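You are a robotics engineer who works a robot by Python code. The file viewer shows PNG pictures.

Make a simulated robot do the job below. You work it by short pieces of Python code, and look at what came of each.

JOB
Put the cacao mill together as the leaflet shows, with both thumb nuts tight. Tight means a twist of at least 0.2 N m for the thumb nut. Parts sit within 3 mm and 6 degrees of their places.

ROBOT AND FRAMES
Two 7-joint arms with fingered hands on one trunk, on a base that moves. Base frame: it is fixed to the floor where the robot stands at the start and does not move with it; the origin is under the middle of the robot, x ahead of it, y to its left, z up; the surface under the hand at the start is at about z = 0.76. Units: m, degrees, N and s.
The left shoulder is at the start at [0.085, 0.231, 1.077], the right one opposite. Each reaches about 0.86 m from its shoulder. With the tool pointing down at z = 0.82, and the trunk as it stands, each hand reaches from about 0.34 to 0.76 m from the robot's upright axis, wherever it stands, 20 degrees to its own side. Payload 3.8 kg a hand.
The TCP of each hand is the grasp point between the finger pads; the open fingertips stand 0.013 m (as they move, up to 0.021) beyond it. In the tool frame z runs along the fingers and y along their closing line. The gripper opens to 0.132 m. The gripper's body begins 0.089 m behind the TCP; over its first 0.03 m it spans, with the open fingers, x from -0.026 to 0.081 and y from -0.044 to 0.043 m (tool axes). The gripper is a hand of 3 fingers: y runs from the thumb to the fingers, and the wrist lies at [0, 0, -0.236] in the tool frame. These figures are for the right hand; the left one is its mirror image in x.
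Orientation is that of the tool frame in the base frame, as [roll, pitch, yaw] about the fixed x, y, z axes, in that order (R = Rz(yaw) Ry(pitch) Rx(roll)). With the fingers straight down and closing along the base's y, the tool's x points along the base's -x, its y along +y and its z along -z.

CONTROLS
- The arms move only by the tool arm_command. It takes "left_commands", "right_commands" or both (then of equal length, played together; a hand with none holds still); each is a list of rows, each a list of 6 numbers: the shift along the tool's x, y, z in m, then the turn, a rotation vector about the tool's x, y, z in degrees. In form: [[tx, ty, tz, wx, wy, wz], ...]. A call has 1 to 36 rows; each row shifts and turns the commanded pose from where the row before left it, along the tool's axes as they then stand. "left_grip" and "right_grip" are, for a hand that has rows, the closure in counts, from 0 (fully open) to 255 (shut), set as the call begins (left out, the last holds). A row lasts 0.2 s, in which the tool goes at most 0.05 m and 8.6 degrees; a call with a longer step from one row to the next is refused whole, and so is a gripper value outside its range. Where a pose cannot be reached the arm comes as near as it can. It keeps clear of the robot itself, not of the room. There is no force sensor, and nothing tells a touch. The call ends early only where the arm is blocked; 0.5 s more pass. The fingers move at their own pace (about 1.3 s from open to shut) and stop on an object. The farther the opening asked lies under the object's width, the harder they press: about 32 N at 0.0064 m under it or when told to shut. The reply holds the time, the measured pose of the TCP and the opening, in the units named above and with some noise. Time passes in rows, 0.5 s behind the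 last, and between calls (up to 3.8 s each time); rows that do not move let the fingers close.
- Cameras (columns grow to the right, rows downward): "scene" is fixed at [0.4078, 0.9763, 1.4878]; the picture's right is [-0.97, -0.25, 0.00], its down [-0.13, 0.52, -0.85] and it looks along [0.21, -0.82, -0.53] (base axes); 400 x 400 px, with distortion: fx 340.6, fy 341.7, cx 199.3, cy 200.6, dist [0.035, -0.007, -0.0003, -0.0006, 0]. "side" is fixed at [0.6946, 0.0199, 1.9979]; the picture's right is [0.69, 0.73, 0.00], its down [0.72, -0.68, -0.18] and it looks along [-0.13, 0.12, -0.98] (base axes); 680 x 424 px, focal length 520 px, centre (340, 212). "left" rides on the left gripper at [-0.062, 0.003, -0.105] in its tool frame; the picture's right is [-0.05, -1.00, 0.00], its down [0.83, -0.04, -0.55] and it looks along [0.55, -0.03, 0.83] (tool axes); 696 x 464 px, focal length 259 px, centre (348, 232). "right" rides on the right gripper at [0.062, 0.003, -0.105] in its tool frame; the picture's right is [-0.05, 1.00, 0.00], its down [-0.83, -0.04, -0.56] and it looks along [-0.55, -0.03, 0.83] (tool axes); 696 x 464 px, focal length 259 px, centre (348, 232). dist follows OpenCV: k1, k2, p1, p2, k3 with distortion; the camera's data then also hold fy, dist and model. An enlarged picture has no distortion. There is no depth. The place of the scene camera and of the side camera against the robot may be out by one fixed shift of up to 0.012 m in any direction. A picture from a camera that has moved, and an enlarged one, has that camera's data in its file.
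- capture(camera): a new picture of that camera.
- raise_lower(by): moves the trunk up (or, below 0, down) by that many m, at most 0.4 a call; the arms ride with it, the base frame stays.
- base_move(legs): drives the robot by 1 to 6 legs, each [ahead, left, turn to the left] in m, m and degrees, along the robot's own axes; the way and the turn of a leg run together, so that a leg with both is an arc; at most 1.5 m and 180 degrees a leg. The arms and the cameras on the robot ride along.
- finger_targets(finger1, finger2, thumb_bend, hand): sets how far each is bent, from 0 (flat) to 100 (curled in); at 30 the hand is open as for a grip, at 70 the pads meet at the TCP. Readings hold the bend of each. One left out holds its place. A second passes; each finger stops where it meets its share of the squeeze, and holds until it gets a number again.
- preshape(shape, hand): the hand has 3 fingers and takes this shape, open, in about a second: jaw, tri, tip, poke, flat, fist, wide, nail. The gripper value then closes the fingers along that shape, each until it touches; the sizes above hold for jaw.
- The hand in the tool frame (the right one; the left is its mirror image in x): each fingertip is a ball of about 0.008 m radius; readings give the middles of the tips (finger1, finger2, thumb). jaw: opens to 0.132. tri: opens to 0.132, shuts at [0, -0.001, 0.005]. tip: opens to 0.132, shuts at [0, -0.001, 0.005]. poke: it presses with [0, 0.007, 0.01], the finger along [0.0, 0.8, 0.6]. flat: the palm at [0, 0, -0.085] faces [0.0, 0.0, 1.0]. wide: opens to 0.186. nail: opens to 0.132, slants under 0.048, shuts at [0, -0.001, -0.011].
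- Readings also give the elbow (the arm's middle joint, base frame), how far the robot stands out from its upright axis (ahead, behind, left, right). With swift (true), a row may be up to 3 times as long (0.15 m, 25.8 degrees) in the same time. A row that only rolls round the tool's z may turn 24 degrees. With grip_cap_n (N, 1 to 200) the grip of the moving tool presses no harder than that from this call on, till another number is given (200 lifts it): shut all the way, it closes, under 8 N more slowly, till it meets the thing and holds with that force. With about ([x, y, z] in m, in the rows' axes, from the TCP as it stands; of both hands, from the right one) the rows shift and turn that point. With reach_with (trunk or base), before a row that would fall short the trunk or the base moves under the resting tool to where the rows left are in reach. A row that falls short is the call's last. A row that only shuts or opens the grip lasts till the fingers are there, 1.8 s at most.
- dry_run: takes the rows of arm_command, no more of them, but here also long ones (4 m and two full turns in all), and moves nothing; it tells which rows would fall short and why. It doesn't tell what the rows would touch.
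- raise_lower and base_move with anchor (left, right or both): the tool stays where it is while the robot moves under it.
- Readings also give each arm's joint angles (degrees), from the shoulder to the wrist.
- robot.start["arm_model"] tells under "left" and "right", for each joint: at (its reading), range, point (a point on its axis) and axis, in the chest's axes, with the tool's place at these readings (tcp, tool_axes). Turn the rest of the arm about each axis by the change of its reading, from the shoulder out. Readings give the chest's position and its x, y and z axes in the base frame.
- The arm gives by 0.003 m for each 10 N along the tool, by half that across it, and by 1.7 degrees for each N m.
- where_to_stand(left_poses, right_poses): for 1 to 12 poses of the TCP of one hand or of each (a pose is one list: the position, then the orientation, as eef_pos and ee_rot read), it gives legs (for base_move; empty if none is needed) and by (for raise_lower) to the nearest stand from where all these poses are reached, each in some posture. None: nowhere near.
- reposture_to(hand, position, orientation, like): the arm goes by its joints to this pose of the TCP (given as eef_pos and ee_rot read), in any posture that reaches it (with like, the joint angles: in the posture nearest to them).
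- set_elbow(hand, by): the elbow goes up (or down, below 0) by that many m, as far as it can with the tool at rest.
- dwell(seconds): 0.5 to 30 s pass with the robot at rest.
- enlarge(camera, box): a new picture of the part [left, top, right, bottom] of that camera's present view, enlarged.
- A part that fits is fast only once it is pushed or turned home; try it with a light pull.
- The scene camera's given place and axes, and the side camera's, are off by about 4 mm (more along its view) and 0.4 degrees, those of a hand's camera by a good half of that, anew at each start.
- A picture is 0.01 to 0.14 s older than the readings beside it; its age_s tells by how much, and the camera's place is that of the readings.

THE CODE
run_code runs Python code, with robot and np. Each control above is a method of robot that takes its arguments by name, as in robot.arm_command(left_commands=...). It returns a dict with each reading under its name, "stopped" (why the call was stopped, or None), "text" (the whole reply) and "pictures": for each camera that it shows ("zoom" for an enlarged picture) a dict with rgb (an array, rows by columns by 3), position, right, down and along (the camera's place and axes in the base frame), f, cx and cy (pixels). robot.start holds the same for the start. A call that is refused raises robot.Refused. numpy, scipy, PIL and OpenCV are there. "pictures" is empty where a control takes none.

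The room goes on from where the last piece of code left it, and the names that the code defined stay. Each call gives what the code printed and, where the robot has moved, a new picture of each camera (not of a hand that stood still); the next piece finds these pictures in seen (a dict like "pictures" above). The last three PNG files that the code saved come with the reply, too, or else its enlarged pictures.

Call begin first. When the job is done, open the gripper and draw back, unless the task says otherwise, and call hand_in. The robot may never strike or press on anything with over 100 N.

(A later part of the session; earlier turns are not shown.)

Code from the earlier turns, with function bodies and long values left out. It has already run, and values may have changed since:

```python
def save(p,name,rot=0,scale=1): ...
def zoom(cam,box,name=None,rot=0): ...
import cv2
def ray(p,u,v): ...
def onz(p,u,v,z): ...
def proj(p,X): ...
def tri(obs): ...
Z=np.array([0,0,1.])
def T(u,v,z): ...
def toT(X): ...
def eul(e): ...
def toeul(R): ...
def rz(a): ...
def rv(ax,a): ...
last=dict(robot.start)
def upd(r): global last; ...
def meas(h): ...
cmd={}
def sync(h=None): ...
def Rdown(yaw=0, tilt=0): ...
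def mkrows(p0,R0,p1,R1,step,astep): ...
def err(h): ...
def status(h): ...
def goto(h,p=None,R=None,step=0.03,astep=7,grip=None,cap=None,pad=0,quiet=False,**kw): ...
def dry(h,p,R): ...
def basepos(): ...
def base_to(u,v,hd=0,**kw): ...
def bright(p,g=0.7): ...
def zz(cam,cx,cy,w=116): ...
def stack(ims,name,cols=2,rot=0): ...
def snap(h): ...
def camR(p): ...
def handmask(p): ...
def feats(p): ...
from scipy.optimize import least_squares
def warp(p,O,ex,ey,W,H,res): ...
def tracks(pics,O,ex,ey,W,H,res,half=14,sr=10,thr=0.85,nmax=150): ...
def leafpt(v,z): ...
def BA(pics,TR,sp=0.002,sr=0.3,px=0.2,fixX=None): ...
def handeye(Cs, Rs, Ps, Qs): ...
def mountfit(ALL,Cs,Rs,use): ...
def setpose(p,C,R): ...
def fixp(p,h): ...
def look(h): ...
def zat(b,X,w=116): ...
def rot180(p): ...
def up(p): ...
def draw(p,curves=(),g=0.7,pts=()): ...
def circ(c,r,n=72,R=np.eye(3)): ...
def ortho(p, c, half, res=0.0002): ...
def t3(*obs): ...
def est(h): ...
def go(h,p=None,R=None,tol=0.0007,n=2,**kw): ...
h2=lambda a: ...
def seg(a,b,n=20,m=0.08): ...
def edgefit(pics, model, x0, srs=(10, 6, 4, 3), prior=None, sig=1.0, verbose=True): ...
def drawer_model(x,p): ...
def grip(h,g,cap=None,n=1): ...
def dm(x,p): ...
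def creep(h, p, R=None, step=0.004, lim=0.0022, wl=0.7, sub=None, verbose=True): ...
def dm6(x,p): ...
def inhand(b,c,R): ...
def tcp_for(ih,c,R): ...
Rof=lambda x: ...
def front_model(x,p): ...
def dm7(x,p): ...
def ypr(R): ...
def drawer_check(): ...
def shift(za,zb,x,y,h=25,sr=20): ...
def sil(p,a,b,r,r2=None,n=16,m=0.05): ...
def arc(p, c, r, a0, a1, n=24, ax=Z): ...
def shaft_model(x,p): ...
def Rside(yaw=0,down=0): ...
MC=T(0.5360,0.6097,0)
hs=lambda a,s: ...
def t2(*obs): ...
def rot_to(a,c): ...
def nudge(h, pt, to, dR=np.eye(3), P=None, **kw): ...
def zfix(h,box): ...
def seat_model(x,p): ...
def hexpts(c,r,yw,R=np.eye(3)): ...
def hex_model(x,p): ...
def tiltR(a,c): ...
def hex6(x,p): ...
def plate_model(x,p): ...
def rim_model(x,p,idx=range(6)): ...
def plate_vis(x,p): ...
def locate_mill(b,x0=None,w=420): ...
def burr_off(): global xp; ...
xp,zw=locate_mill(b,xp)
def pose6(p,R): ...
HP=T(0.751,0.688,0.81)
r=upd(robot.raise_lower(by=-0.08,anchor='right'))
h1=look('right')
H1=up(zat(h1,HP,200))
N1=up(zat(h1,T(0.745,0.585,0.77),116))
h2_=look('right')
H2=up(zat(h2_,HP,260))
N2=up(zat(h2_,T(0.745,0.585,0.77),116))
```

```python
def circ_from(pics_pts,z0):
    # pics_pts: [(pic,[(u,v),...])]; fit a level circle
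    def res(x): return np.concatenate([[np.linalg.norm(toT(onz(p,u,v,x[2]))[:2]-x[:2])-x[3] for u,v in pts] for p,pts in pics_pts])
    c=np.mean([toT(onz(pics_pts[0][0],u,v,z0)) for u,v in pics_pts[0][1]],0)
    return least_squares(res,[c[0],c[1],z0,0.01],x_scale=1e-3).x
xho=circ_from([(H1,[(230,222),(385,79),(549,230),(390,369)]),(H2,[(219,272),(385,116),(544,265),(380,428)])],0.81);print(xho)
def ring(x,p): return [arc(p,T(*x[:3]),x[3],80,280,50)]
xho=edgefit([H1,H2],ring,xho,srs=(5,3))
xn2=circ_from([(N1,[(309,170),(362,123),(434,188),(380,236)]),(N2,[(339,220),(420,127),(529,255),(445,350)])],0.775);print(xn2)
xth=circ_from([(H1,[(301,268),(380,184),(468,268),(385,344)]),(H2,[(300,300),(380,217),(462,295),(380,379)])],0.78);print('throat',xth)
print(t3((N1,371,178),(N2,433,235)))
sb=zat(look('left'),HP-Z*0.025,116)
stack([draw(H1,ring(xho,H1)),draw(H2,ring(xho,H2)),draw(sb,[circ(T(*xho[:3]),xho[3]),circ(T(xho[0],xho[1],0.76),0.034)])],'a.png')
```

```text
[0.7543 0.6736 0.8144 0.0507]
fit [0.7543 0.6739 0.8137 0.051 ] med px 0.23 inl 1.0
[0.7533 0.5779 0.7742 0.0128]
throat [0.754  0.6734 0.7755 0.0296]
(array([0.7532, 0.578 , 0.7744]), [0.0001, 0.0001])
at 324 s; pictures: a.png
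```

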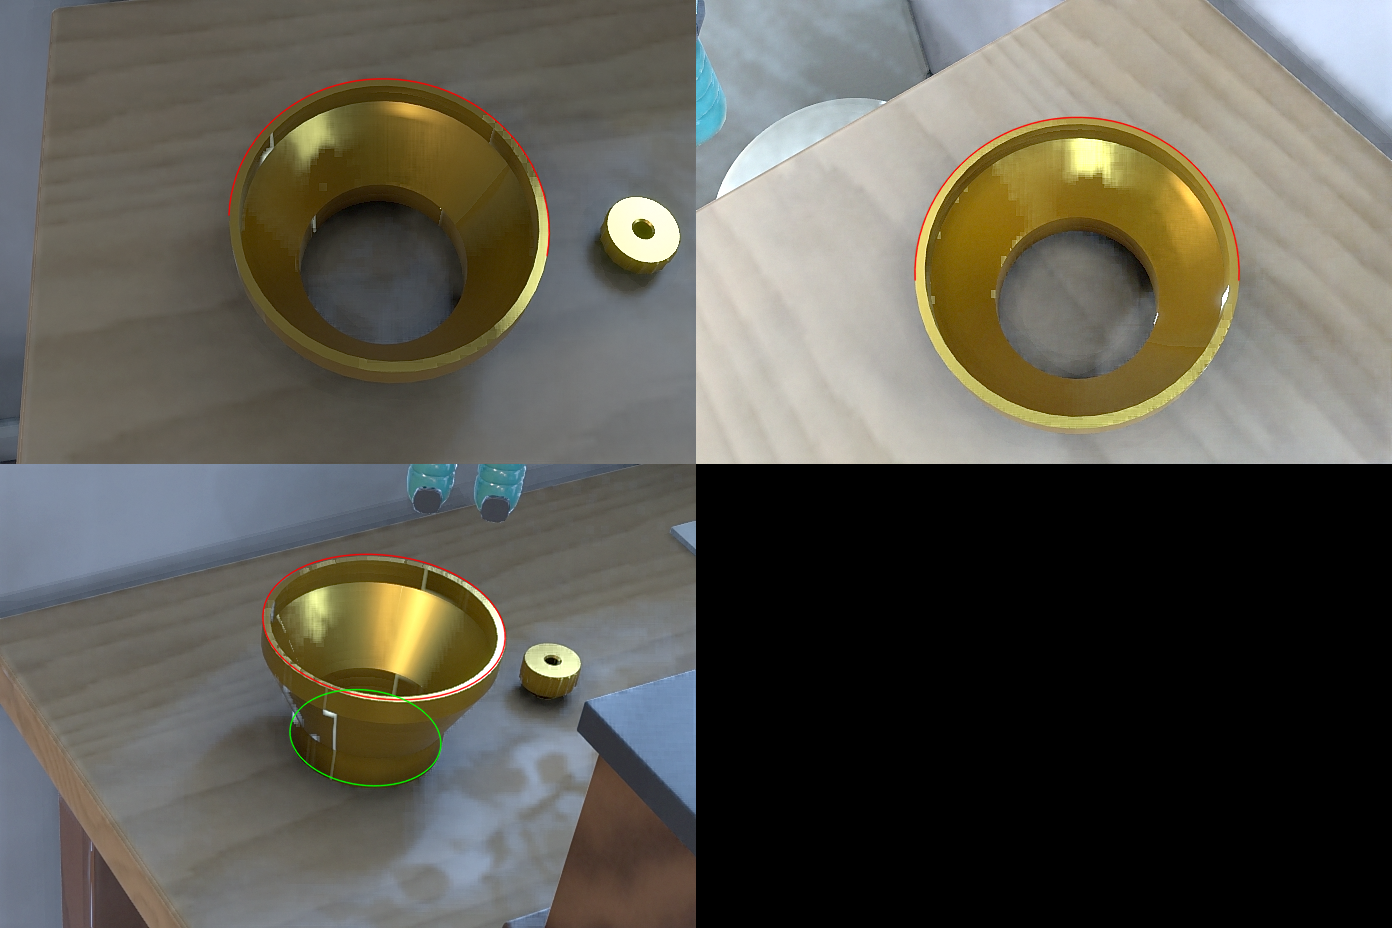

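```python
HP=T(*xho[:3]);RH=xho[3]
go('right',HP+Z*0.035,Rdown(60,0));print(toT(last['right_elbow']))
def fit_rim(b,c,R=None):
    z=up(zat(b,c,330));x=edgefit([z],lambda x,p:[arc(p,T(x[0],x[1],x[2]),RH,-150,150,80)] if False else [arc(p,T(x[0],x[1],x[2]),RH,100,260,50),arc(p,T(x[0],x[1],x[2]),RH-0.003,-60,60,40)],toT(c),srs=(6,4,3),prior=[.01,.01,.001])
    return x,z
b=look('right');x,z=fit_rim(b,HP);print('moved mm',(x-toT(HP))*1e3)
if np.linalg.norm(x-toT(HP))<0.004:
    ok=creep('right',HP-Z*0.002,step=0.01,lim=0.003)
    b=look('right');x,z=fit_rim(b,HP);P,Q=b['tcp'];print('in tool',Q.T@(T(*x)-P),toT(last['right_elbow']))
save(draw(z,[circ(T(*x),RH),circ(T(*x),RH-0.003)]),'a.png',scale=1.5)
```

```text
right at [0.7545 0.6739 0.8491] e=[0.3 0.1 0.4] w=[-0.08 -0.1   0.  ] wid=0.1315 j=[105.8, 67.0, -76.2, 66.1, 95.7, -86.9, -94.6]
[0.5635 0.4457 1.0963]
fit [0.7548 0.6737 0.813 ] med px 0.09 inl 1.0
moved mm [ 0.5563 -0.1903 -0.6289]
  [0.7552 0.6742 0.8417] lag=[0.7 0.3 1.8] w=[ 0.01  0.   -0.01] wid=0.1315
  [0.7556 0.6741 0.831 ] lag=[1.1 0.1 0.4] w=[-0.05  0.09 -0.01] wid=0.1315
  [0.7559 0.6754 0.8222] lag=[1.3 1.5 0.9] w=[-0.02  0.03  0.01] wid=0.1315
  [0.7556 0.676  0.8145] lag=[1.1 2.  2.4] w=[-0.04  0.02 -0.03] wid=0.1315
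CONTACT?
fit [0.7532 0.6746 0.8125] med px 0.0 inl 0.85
in tool [0.0024 0.0014 0.002 ] [0.5654 0.449  1.0816]
at 328 s; pictures: scene, right, side, a.png
```

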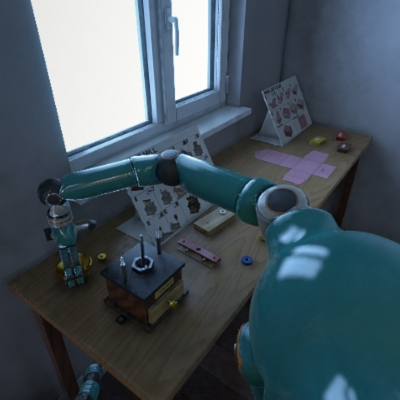

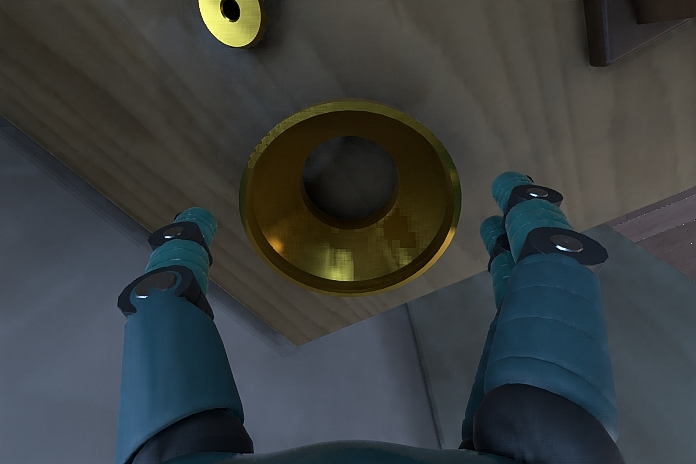

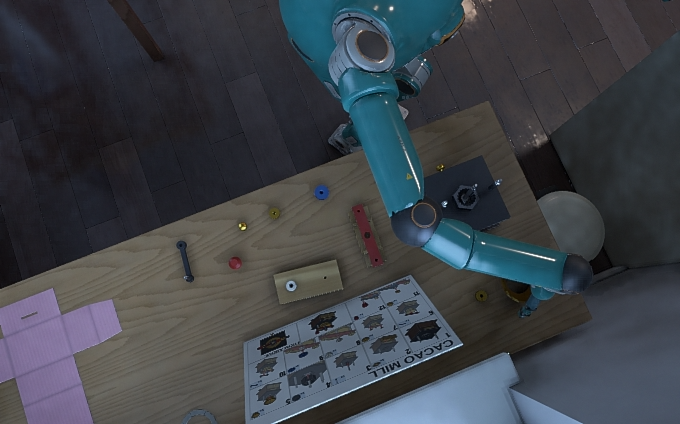

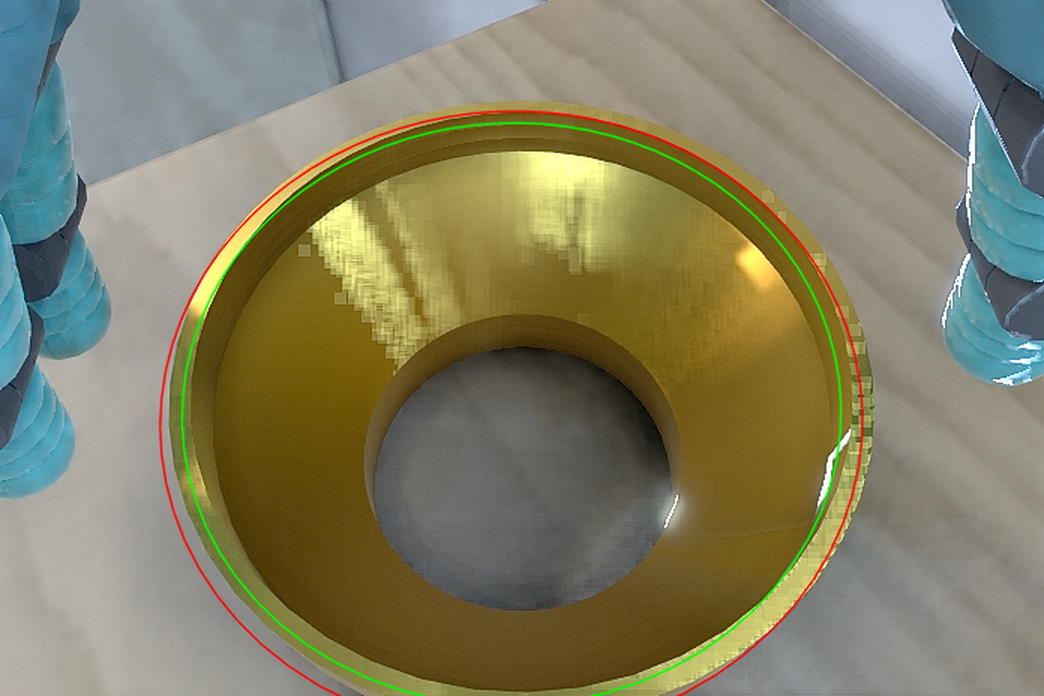

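```python
import itertools
def coarse(pics,model,x0,spans,steps,sig=1.5):
    G=[]
    for p in pics:
        a=bright(p,0.6).astype(np.float32);a=cv2.GaussianBlur(a,(0,0),sig)
        G.append((cv2.Sobel(a,cv2.CV_32F,1,0)/8,cv2.Sobel(a,cv2.CV_32F,0,1)/8))
    best=(-1,None);x0=np.array(x0,float)
    for d in itertools.product(*[np.arange(-s,s+1e-9,st) if s else [0] for s,st in zip(spans,steps)]):
        x=x0+d;sc_=0
        for p,(gx,gy) in zip(pics,G):
            cs=[proj(p,c) for c in model(x,p)];q=np.vstack(cs);t=np.vstack([np.gradient(c,axis=0) for c in cs]);t/=np.linalg.norm(t,axis=1)[:,None]+1e-9
            H,W=gx.shape[:2];i=np.clip(np.round(q[:,1]).astype(int),0,H-1);j=np.clip(np.round(q[:,0]).astype(int),0,W-1)
            ins=(q[:,0]>1)&(q[:,0]<W-2)&(q[:,1]>1)&(q[:,1]<H-2)
            sc_+=(np.minimum(np.linalg.norm(-gx[i,j]*t[:,1:]+gy[i,j]*t[:,:1],axis=1),8)*ins).mean()
        if sc_>best[0]: best=(sc_,x)
    return best[1]
def hop_model(x,p):
    R=tiltR(x[3],x[4]);c=T(*x[:3]);n=R@Z
    return [arc(p,c,RH,100,260,50,n),arc(p,c,RH-0.003,-180,180,90,n),arc(p,c-n*0.038,0.0296,-70,70,30,n)]
def fit_hop(b,c,w=380,search=True):
    z=up(zat(b,c-Z*0.008,w));x=[*toT(c),0,0]
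    if search: x=coarse([z],hop_model,x,[.003,.003,.002,0,0],[.0006,.0006,.001,1,1])
    return edgefit([z],hop_model,x,srs=(3,2.5),prior=[.01,.01,.003,1,1]),z
goto('right',cmd['right'][0]-Z*0.003,pad=1)
b=look('right');x,z=fit_hop(b,HP);P,Q=b['tcp'];print('in tool',Q.T@(T(*x[:3])-P))
save(draw(z,hop_model(x,z)),'a.png',scale=1.5)
```

```text
right T=[0.755  0.6737 0.8113] err_mm=[ 0.7 -0.2  2.6] werr=[-0.1 -0.2  0. ] w=0.1315 j=[102.4, 65.3, -77.7, 65.1, 95.2, -82.4, -94.9]
fit [ 0.7552  0.6732  0.8132  0.0316 -0.2125] med px 0.11 inl 0.93
in tool [ 0.0012 -0.0001 -0.0022]
at 329 s; pictures: scene, side, a.png
```

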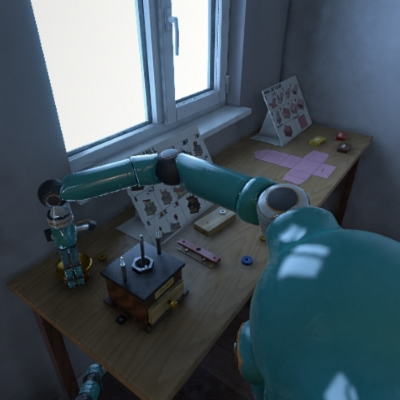

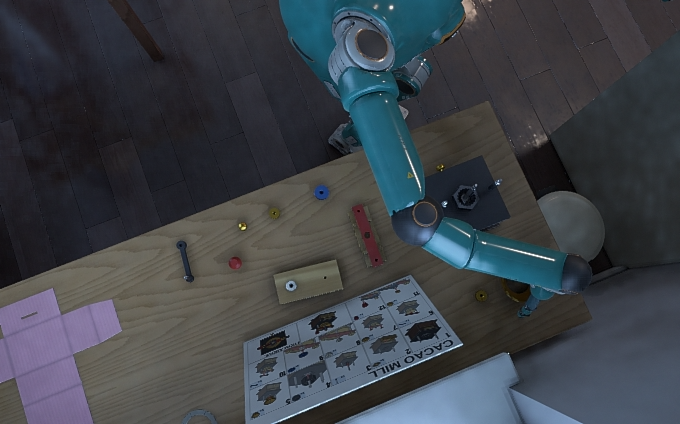

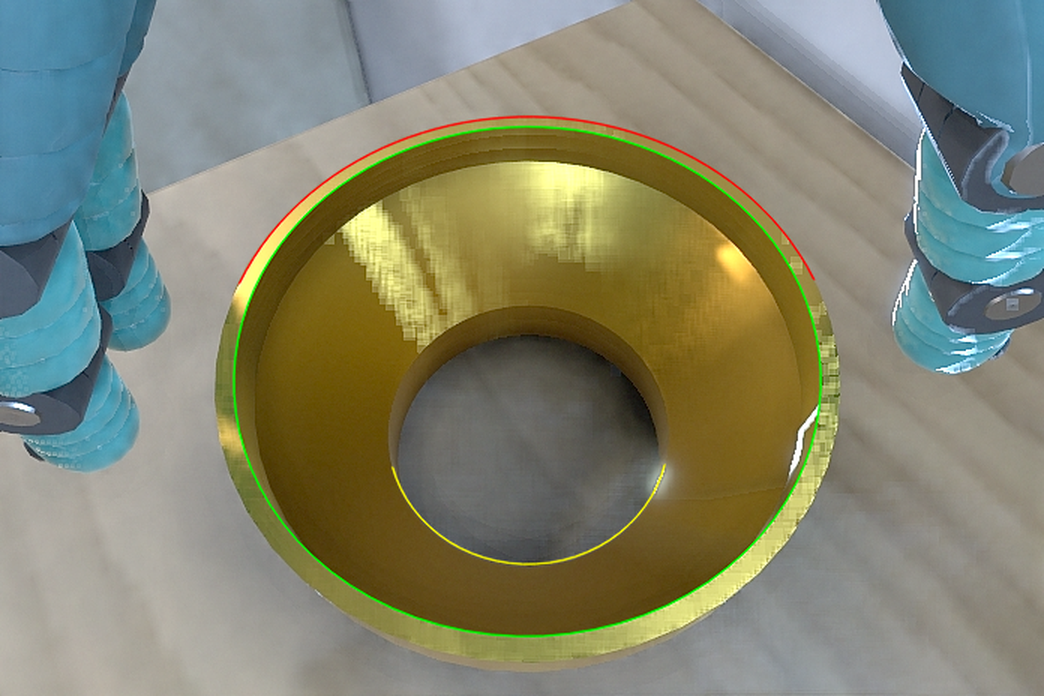

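```python
grip('right',255,18)
goto('right',cmd['right'][0]+Z*0.025,step=0.006,pad=1)
b=look('right');P,Q=b['tcp'];x,z=fit_hop(b,P+Z*0.002);print('in tool',Q.T@(T(*x[:3])-P))
IH=inhand(b,T(*x[:3]),tiltR(x[3],x[4])@rz(60))
stack([draw(z,hop_model(x,z)),draw(zat(look('left'),P-Z*0.02,116))],'a.png')
```

```text
grip 255 w 0.0978 [41.0, 41.0, 40.0] [[0.0116, 0.0562, 0.0061], [-0.0115, 0.0551, 0.0064], [-0.0005, -0.0566, 0.0047]] None
right T=[0.7551 0.6741 0.8362] err_mm=[0.9 0.3 2.5] werr=[-0.1 -0.2  0. ] w=0.0938 j=[104.2, 66.3, -76.7, 65.6, 95.4, -85.2, -94.8]
fit [ 0.7552  0.6722  0.8373  0.4314 -0.2948] med px 0.1 inl 0.95
in tool [ 0.0014 -0.0008 -0.0017]
at 332 s; pictures: scene, right, side, a.png
```

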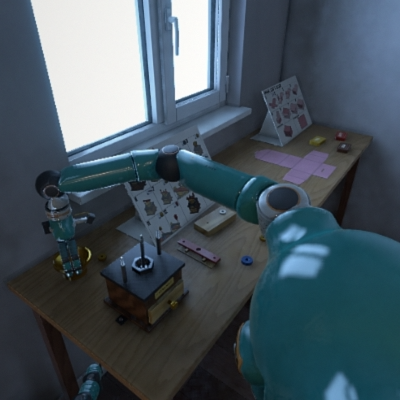

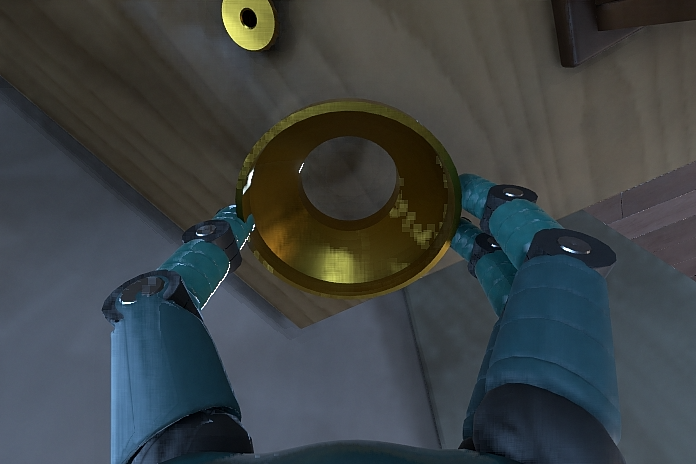

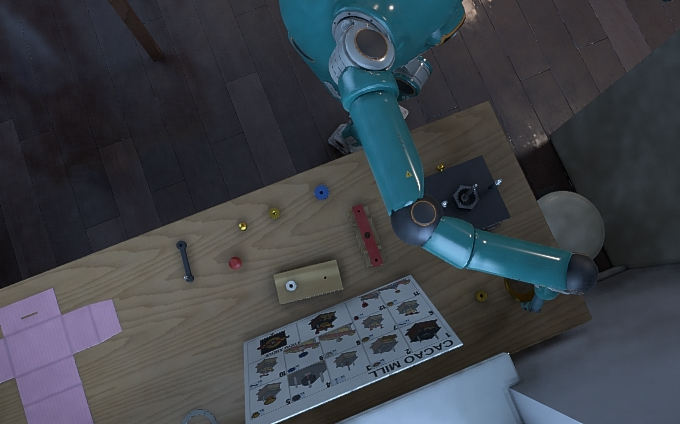

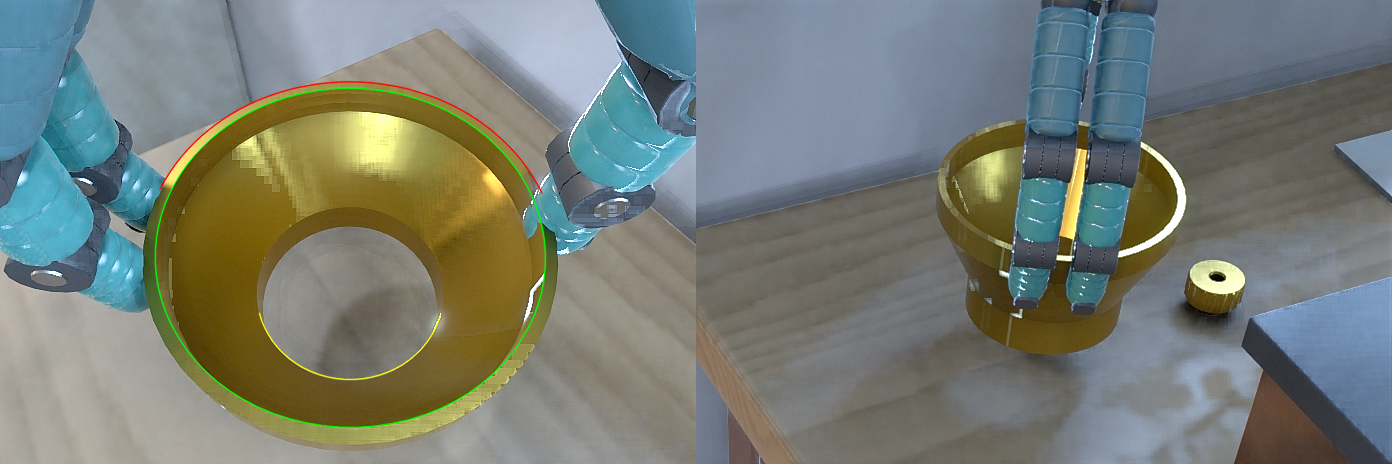

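```python
grip('right',255,12)
print(dry('right',T(0.72,0.67,1.05),Rdown(60,0)))
goto('right',T(0.735,0.672,1.05),Rdown(60,0),step=0.02)
P,Q=tcp_for(IH,T(0.536,0.609,1.05),rz(60));print(dry('right',P,Q))
go('right',P,Q,step=0.02)
b=look('right');P,Q=b['tcp'];x,z=fit_hop(b,P+Q@IH[0]);print('in tool',Q.T@(T(*x[:3])-P))
print(dry('left',T(0.45,0.80,0.95),Rdown(-55,85)))
```

```text
grip 255 w 0.0933 [42.0, 42.0, 42.0] [[0.0122, 0.0541, 0.0054], [-0.0118, 0.0545, 0.0051], [0.0001, -0.0564, 0.0042]] None
every row is in reach
right fingertips at the last pose, as now bent (base frame): [[0.87, 0.401, 1.046], [0.889, 0.416, 1.046], [0.949, 0.322, 1.047]]
right T=[0.7351 0.6739 1.0503] err_mm=[0.1 1.9 0.3] werr=[-0.2 -0.1  0. ] w=0.0933 j=[124.4, 66.4, -72.6, 57.9, 97.6, -108.9, -96.3]
every row is in reach
right fingertips at the last pose, as now bent (base frame): [[0.677, 0.413, 1.043], [0.697, 0.427, 1.044], [0.757, 0.333, 1.046]]
right at [0.5361 0.6112 1.0486] e=[0.1 0.6 0.3] w=[0.12 0.1  0.02] wid=0.0932 j=[126.7, 92.4, -67.6, 115.6, 117.5, -105.0, -60.8]
fit [ 0.5363  0.6093  1.0505 -0.2287  0.7956] med px 0.22 inl 0.98
in tool [ 0.0016 -0.0011 -0.0019]
every row is in reach
left fingertips at the last pose, as now bent (base frame): [[0.779, 0.596, 0.961], [0.779, 0.598, 0.937], [0.634, 0.562, 0.95]]
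at 339 s; pictures: scene, right, side, 775_zoom.png
```

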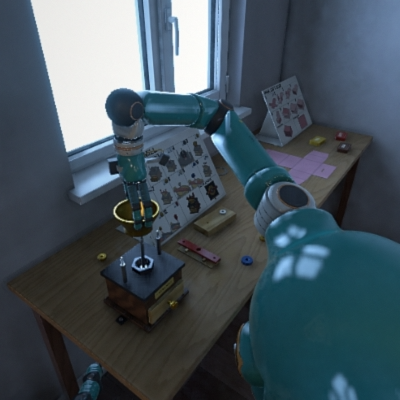

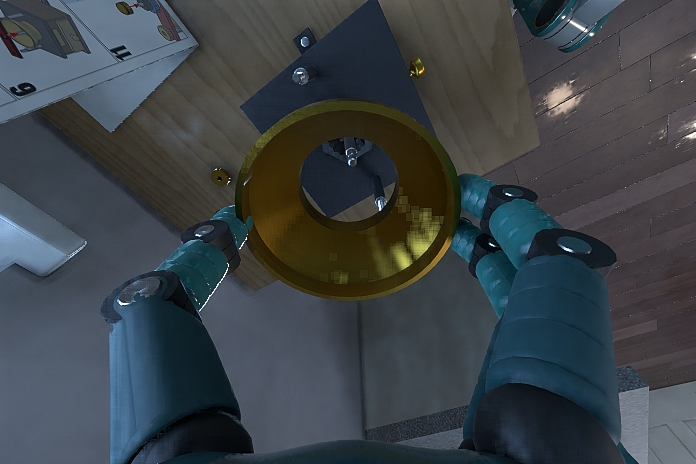

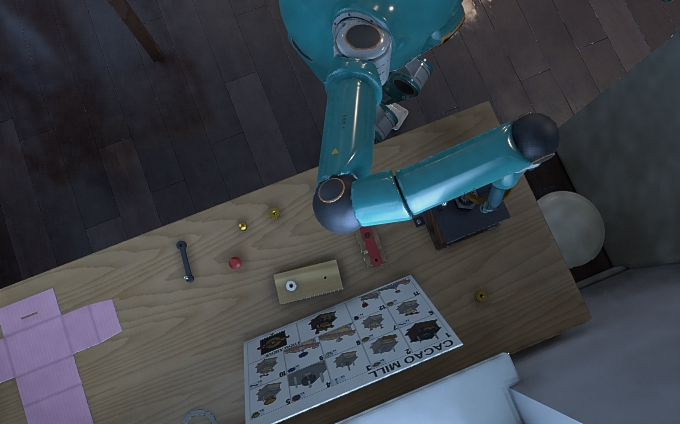

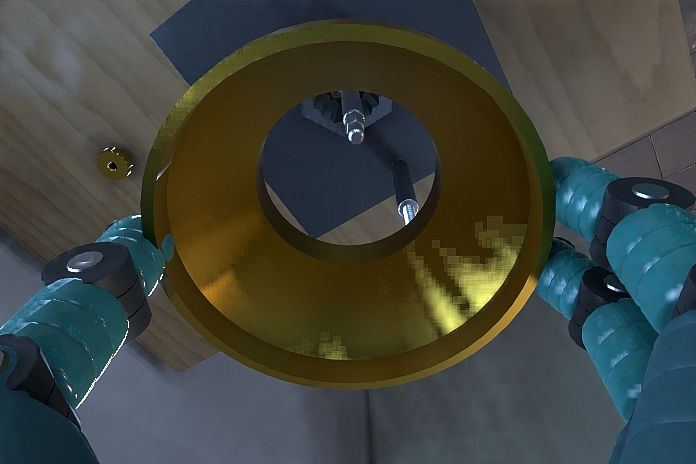

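```python
IH=inhand(b,T(*x[:3]),tiltR(x[3],x[4])@rz(60))
go('left',T(0.45,0.80,0.93),Rdown(-55,87),step=0.03,n=0);print(toT(last['left_elbow']))
P,Q=tcp_for(IH,T(0.537,0.609,0.985),rz(60));go('right',P,Q,step=0.012)
def hop_off(show=None):
    global xp,IH
    b=look('right');P,Q=b['tcp'];c=P+Q@IH[0];R=Q@IH[1]
    z=up(zat(b,c-Z*0.008,380));a=ypr(R@rz(-60))
    x=edgefit([z],hop_model,[*toT(c),a[1],a[2]],srs=(3,2.5),prior=[.01,.01,.003,1,1],verbose=False)
    zw=up(zat(b,MC+Z*0.89,520))
    xp=edgefit([zw],plate_model,xp,srs=(8,5,3,2.5),prior=[.003,.003,.001,.3])
    bot=T(*x[:3])-tiltR(x[3],x[4])@Z*0.054;d=xp[:3]-toT(bot);print('plate-bottom mm',d*1e3,'tilt',x[3:])
    if show:
        l=look('left');zl=zat(l,MC+Z*0.895,130)
        stack([draw(z,hop_model(x,z)),draw(zw,plate_model(xp,0),g=.5),draw(zl,g=.5)],show)
    return T(d[0],d[1],0),d[2],x
xp=np.array([0.537,0.609,0.871,-0.3])
d,dz,x=hop_off()
goto('right',cmd['right'][0]+d+Z*(dz+0.0145+0.006),step=0.008,pad=1)
d,dz,x=hop_off('a.png')
```

```text
left at [0.4476 0.7958 0.9311] e=[-2.4 -4.2  1.1] w=[-0.41  0.39 -0.33] wid=0.132 j=[53.1, 35.6, -26.5, 115.9, -81.3, 43.0, -134.3]
[0.0517 1.0793 0.8291]
right at [0.5375 0.6123 0.9846] e=[0.7 1.4 1.5] w=[ 0.1   0.07 -0.06] wid=0.0932 j=[118.8, 93.6, -69.6, 121.5, 111.9, -97.0, -60.4]
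fit [ 0.5372  0.609   0.8709 -0.3371] med px 0.03 inl 0.98
plate-bottom mm [ -0.5108  -1.6534 -61.5279] tilt [-0.0615  0.2239]
right T=[0.535  0.6112 0.944 ] err_mm=[-1.3  2.   2. ] werr=[ 0.   0.  -0.1] w=0.0932 j=[114.0, 94.2, -71.1, 124.7, 107.8, -91.7, -59.8]
fit [ 0.537   0.6089  0.8708 -0.3719] med px 0.03 inl 0.95
plate-bottom mm [  1.1715  -0.5456 -21.3676] tilt [-0.1769  0.1254]
at 346 s; pictures: scene, right, left, side, a.png
```

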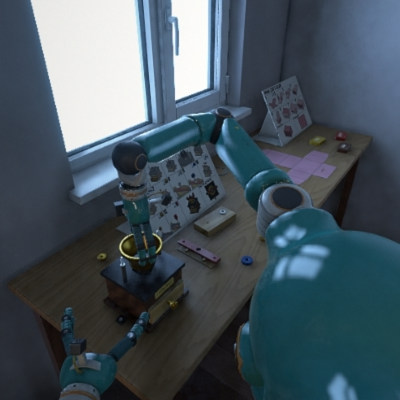

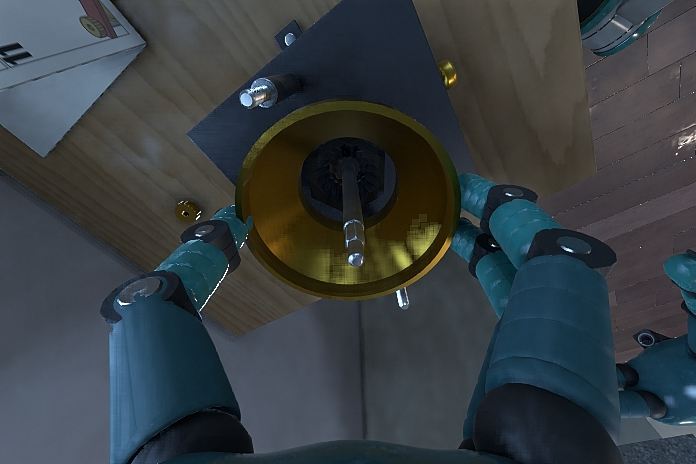

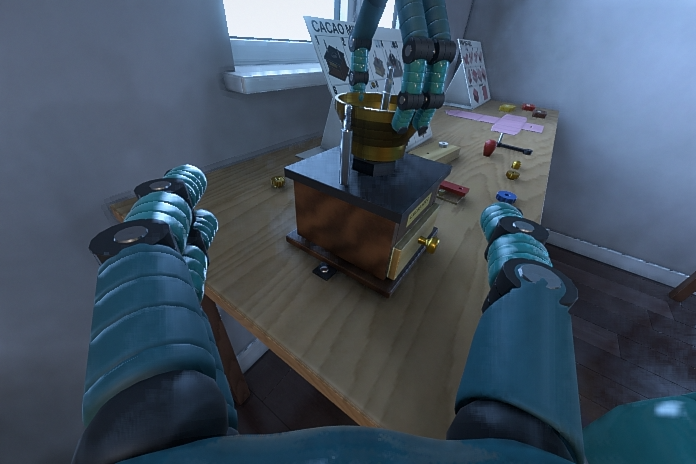

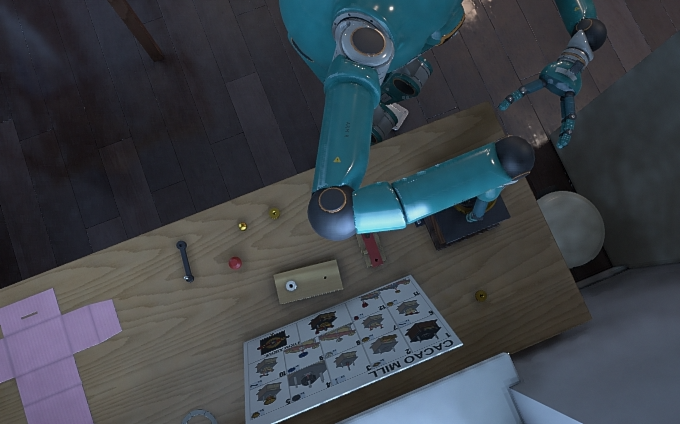

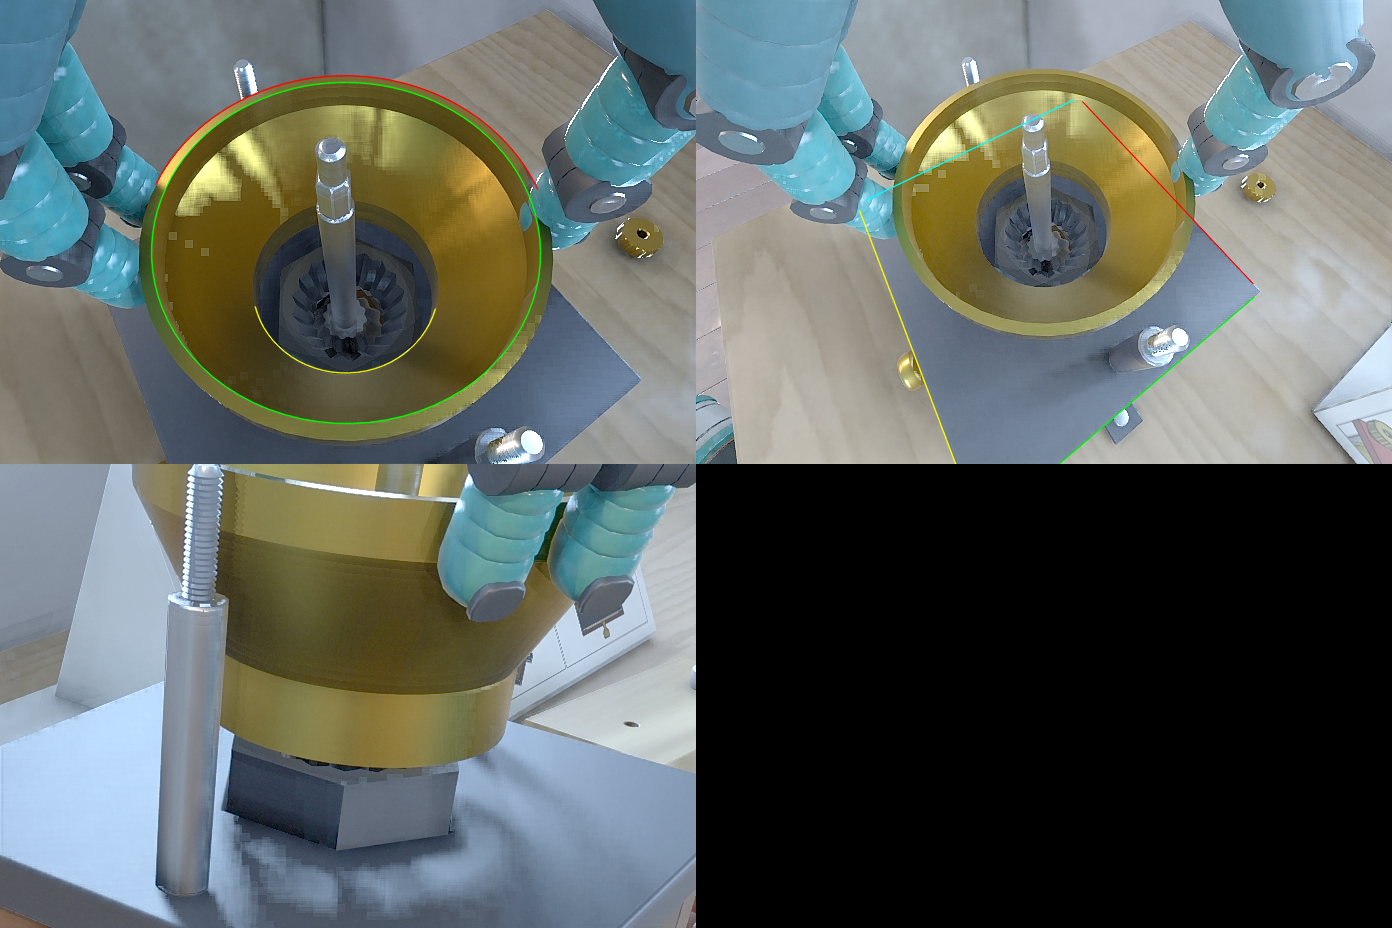

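```python
goto('right',cmd['right'][0]+d-Z*0.004,pad=1,quiet=True);d,dz,x=hop_off()
goto('right',cmd['right'][0]+d*0.8-Z*0.001,pad=1,quiet=True);d,dz,x=hop_off()
for i in range(3):
    dz0=dz
    goto('right',cmd['right'][0]+d*0.5-Z*0.002,pad=1,quiet=True);d,dz,x=hop_off('a.png' if i==2 else None)
```

```text
fit [ 0.5371  0.6083  0.8711 -0.3368] med px 0.0 inl 0.95
plate-bottom mm [ -1.0853  -0.4435 -17.3261] tilt [-0.0671  0.2096]
fit [ 0.5376  0.6086  0.8711 -0.2671] med px 0.04 inl 0.93
plate-bottom mm [  0.1218   0.3565 -15.9693] tilt [-0.1532  0.1556]
fit [ 0.5388  0.6091  0.8711 -0.3667] med px 0.04 inl 0.93
plate-bottom mm [ -0.0817   0.5089 -13.5015] tilt [-0.2108  0.1598]
fit [ 0.5371  0.6082  0.8712 -0.297 ] med px 0.03 inl 0.96
plate-bottom mm [ -1.1539  -0.0888 -11.7772] tilt [-0.1275  0.1216]
fit [ 0.5382  0.6084  0.8704 -0.1356] med px 0.02 inl 0.94
plate-bottom mm [ 0.4682  0.6314 -9.1331] tilt [-0.322   0.3603]
at 349 s; pictures: scene, right, side, a.png
```

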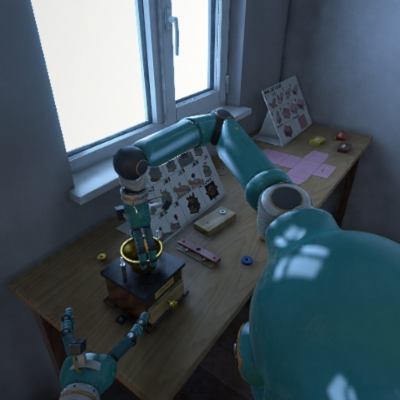

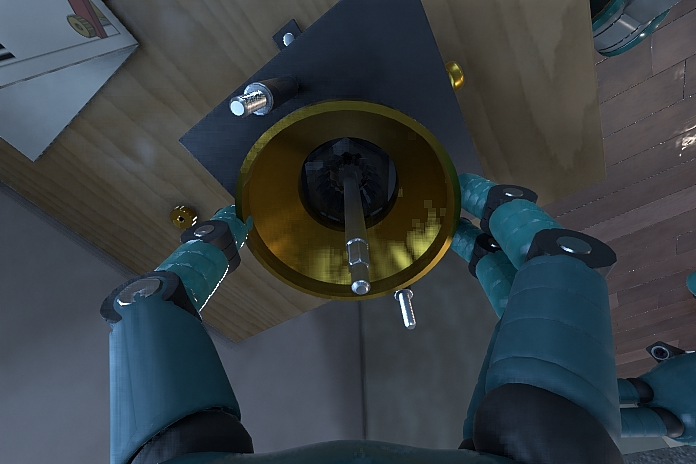

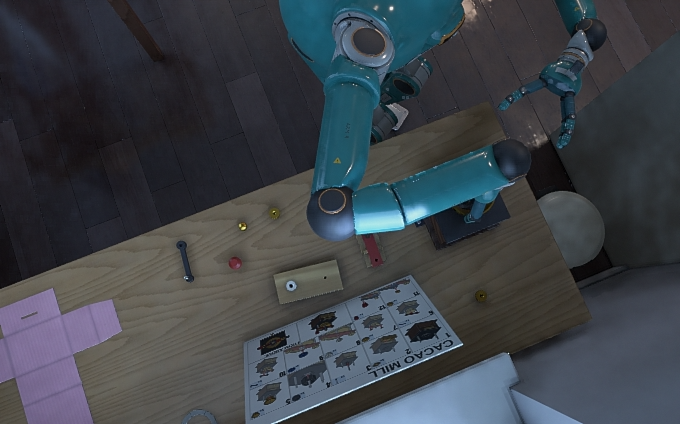

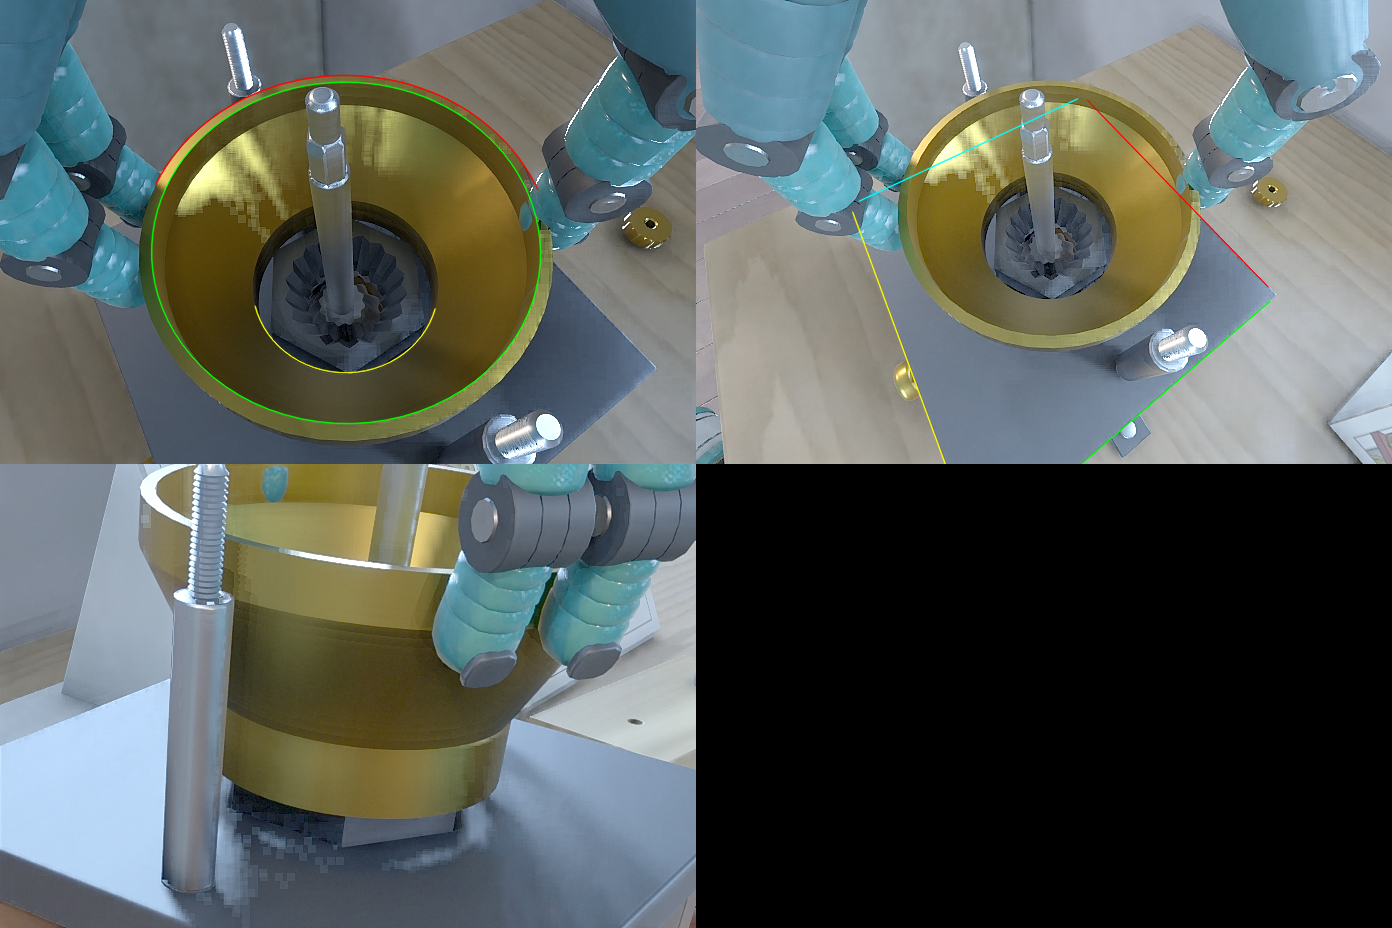

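```python
for s in [0.003,0.003,0.002,0.0015]:
    goto('right',cmd['right'][0]-Z*s,pad=1,quiet=True);d,dz,x=hop_off()
    if dz>-0.0008: break
grip('right',20,5)
goto('right',cmd['right'][0]+Z*0.03,step=0.01,pad=1)
b=look('right');x,z=fit_hop(b,MC+Z*0.925);zw=up(zat(b,MC+Z*0.89,520));xp=edgefit([zw],plate_model,xp,srs=(8,5,3,2.5),prior=[.003,.003,.001,.3]);print((x[:3]-xp[:3])*1e3)
stack([draw(z,hop_model(x,z)),draw(zat(look('left'),MC+Z*0.905,130),g=.5)],'a.png')
```

```text
fit [ 0.5374  0.6082  0.8706 -0.3352] med px 0.07 inl 0.93
plate-bottom mm [ 0.4211  0.355  -6.6035] tilt [-0.1706  0.2413]
fit [ 0.5373  0.6077  0.8703 -0.3074] med px 0.02 inl 0.93
plate-bottom mm [ 0.3566  0.1549 -3.8286] tilt [-0.1783  0.1755]
fit [ 0.5376  0.6089  0.8701 -0.2543] med px 0.02 inl 0.92
plate-bottom mm [ 0.6379 -0.2981 -1.2438] tilt [-0.1823  0.2215]
fit [ 0.5378  0.6092  0.8705 -0.2687] med px 0.02 inl 0.93
plate-bottom mm [ 0.7005  0.0845 -0.8947] tilt [ 0.0602 -0.0966]
grip 20 w 0.1221 [33.0, 33.0, 33.0] [[0.0112, 0.0693, 0.0063], [-0.0119, 0.069, 0.0052], [-0.0003, -0.0698, 0.0042]] None
right T=[0.536  0.6103 0.9533] err_mm=[-0.   1.6  1.8] werr=[ 0.2 -0.1  0. ] w=0.1222 j=[116.6, 94.4, -72.6, 124.1, 108.9, -92.4, -60.3]
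fit [ 0.5369  0.6092  0.9256  0.2055 -0.2447] med px 0.14 inl 0.99
fit [ 0.5375  0.6093  0.8712 -0.2031] med px 0.08 inl 0.95
[-0.5873 -0.054  54.4386]
at 353 s; pictures: scene, right, side, a.png
```

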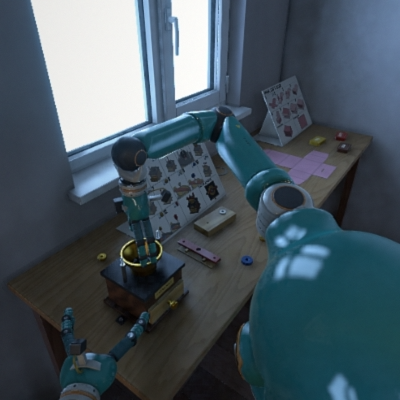

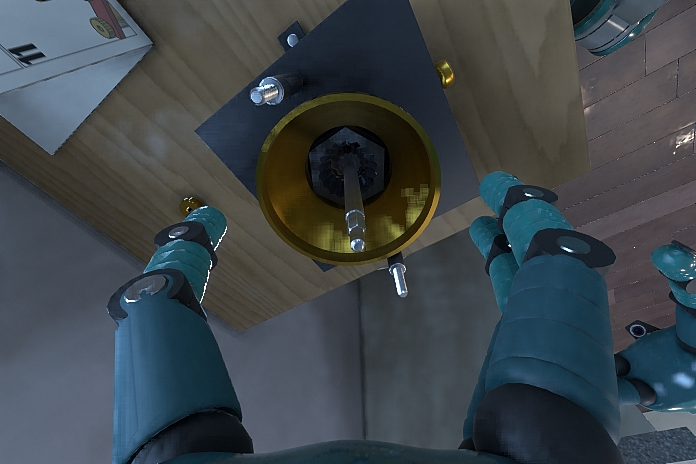

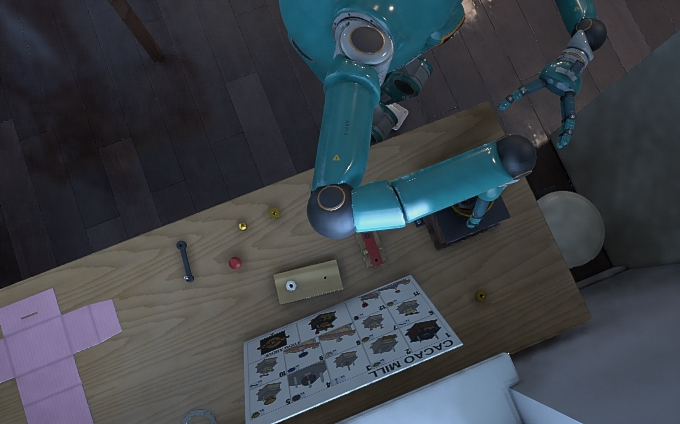

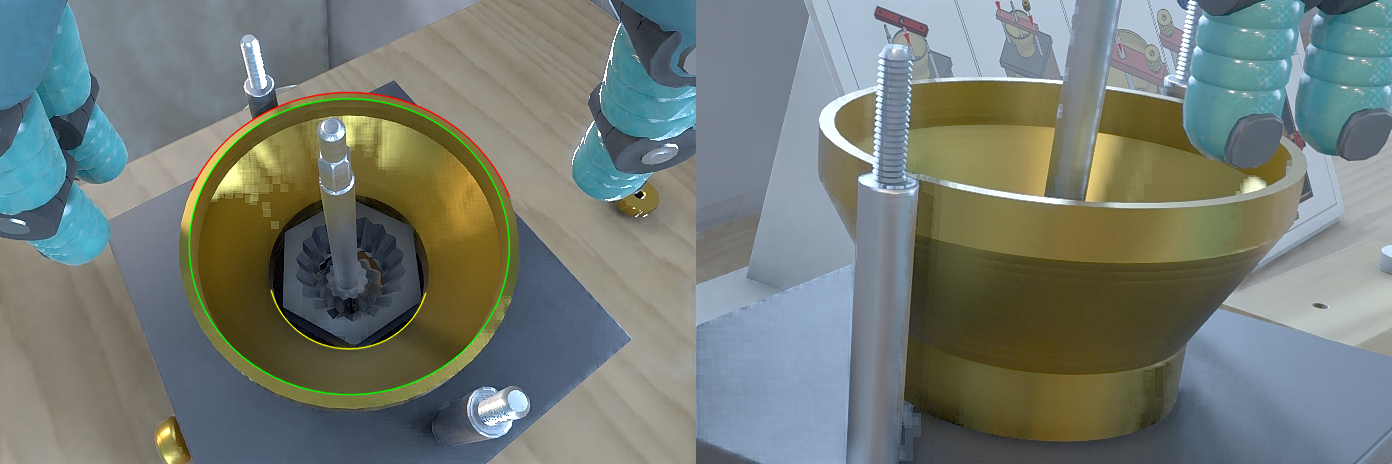

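```python
goto('right',cmd['right'][0]+Z*0.08,step=0.02)
BR=T(0.515,0.388,0.785)
print(dry('right',T(0.53,0.42,1.03),Rdown(30,0)))
goto('right',T(0.54,0.42,1.03),Rdown(30,0),step=0.03)
go('right',T(0.55,0.36,0.90),Rdown(30,0),step=0.03,n=0)
b1=look('right');B1=up(zat(b1,BR,330))
go('right',T(0.53,0.39,0.89),Rdown(-10,0),step=0.03,n=0)
b2=look('right');B2=up(zat(b2,BR,400))
save(draw(B1),'a.png',scale=1.5);save(draw(B2),'b.png',scale=1.5);print(toT(last['right_elbow']))
```

```text
right T=[0.5362 0.6095 1.0337] err_mm=[0.2 0.8 2.2] werr=[ 0.2 -0.1  0. ] w=0.1222 j=[123.5, 92.6, -66.6, 117.2, 116.2, -103.9, -60.6]
every row is in reach
right fingertips at the last pose, as now bent (base frame): [[0.623, 0.269, 1.025], [0.647, 0.272, 1.026], [0.656, 0.133, 1.027]]
right T=[0.5402 0.421  1.03  ] err_mm=[0.2 1.  0. ] werr=[ 0.3 -0.1 -0.2] w=0.1222 j=[120.4, 127.1, -69.4, 121.1, 117.2, -105.7, -61.5]
right at [0.5494 0.3585 0.9016] e=[-0.6 -1.5  1.6] w=[ 0.19 -0.03 -0.08] wid=0.1222 j=[112.5, 137.5, -91.4, 125.6, 104.2, -82.3, -76.1]
right at [0.5303 0.3906 0.891 ] e=[0.3 0.6 1. ] w=[-0.22 -0.18 -0.33] wid=0.1222 j=[111.2, 135.4, -90.9, 132.3, 102.6, -79.7, -27.4]
[0.3274 0.1767 1.1734]
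at 360 s; pictures: scene, right, side, a.png, b.png
```

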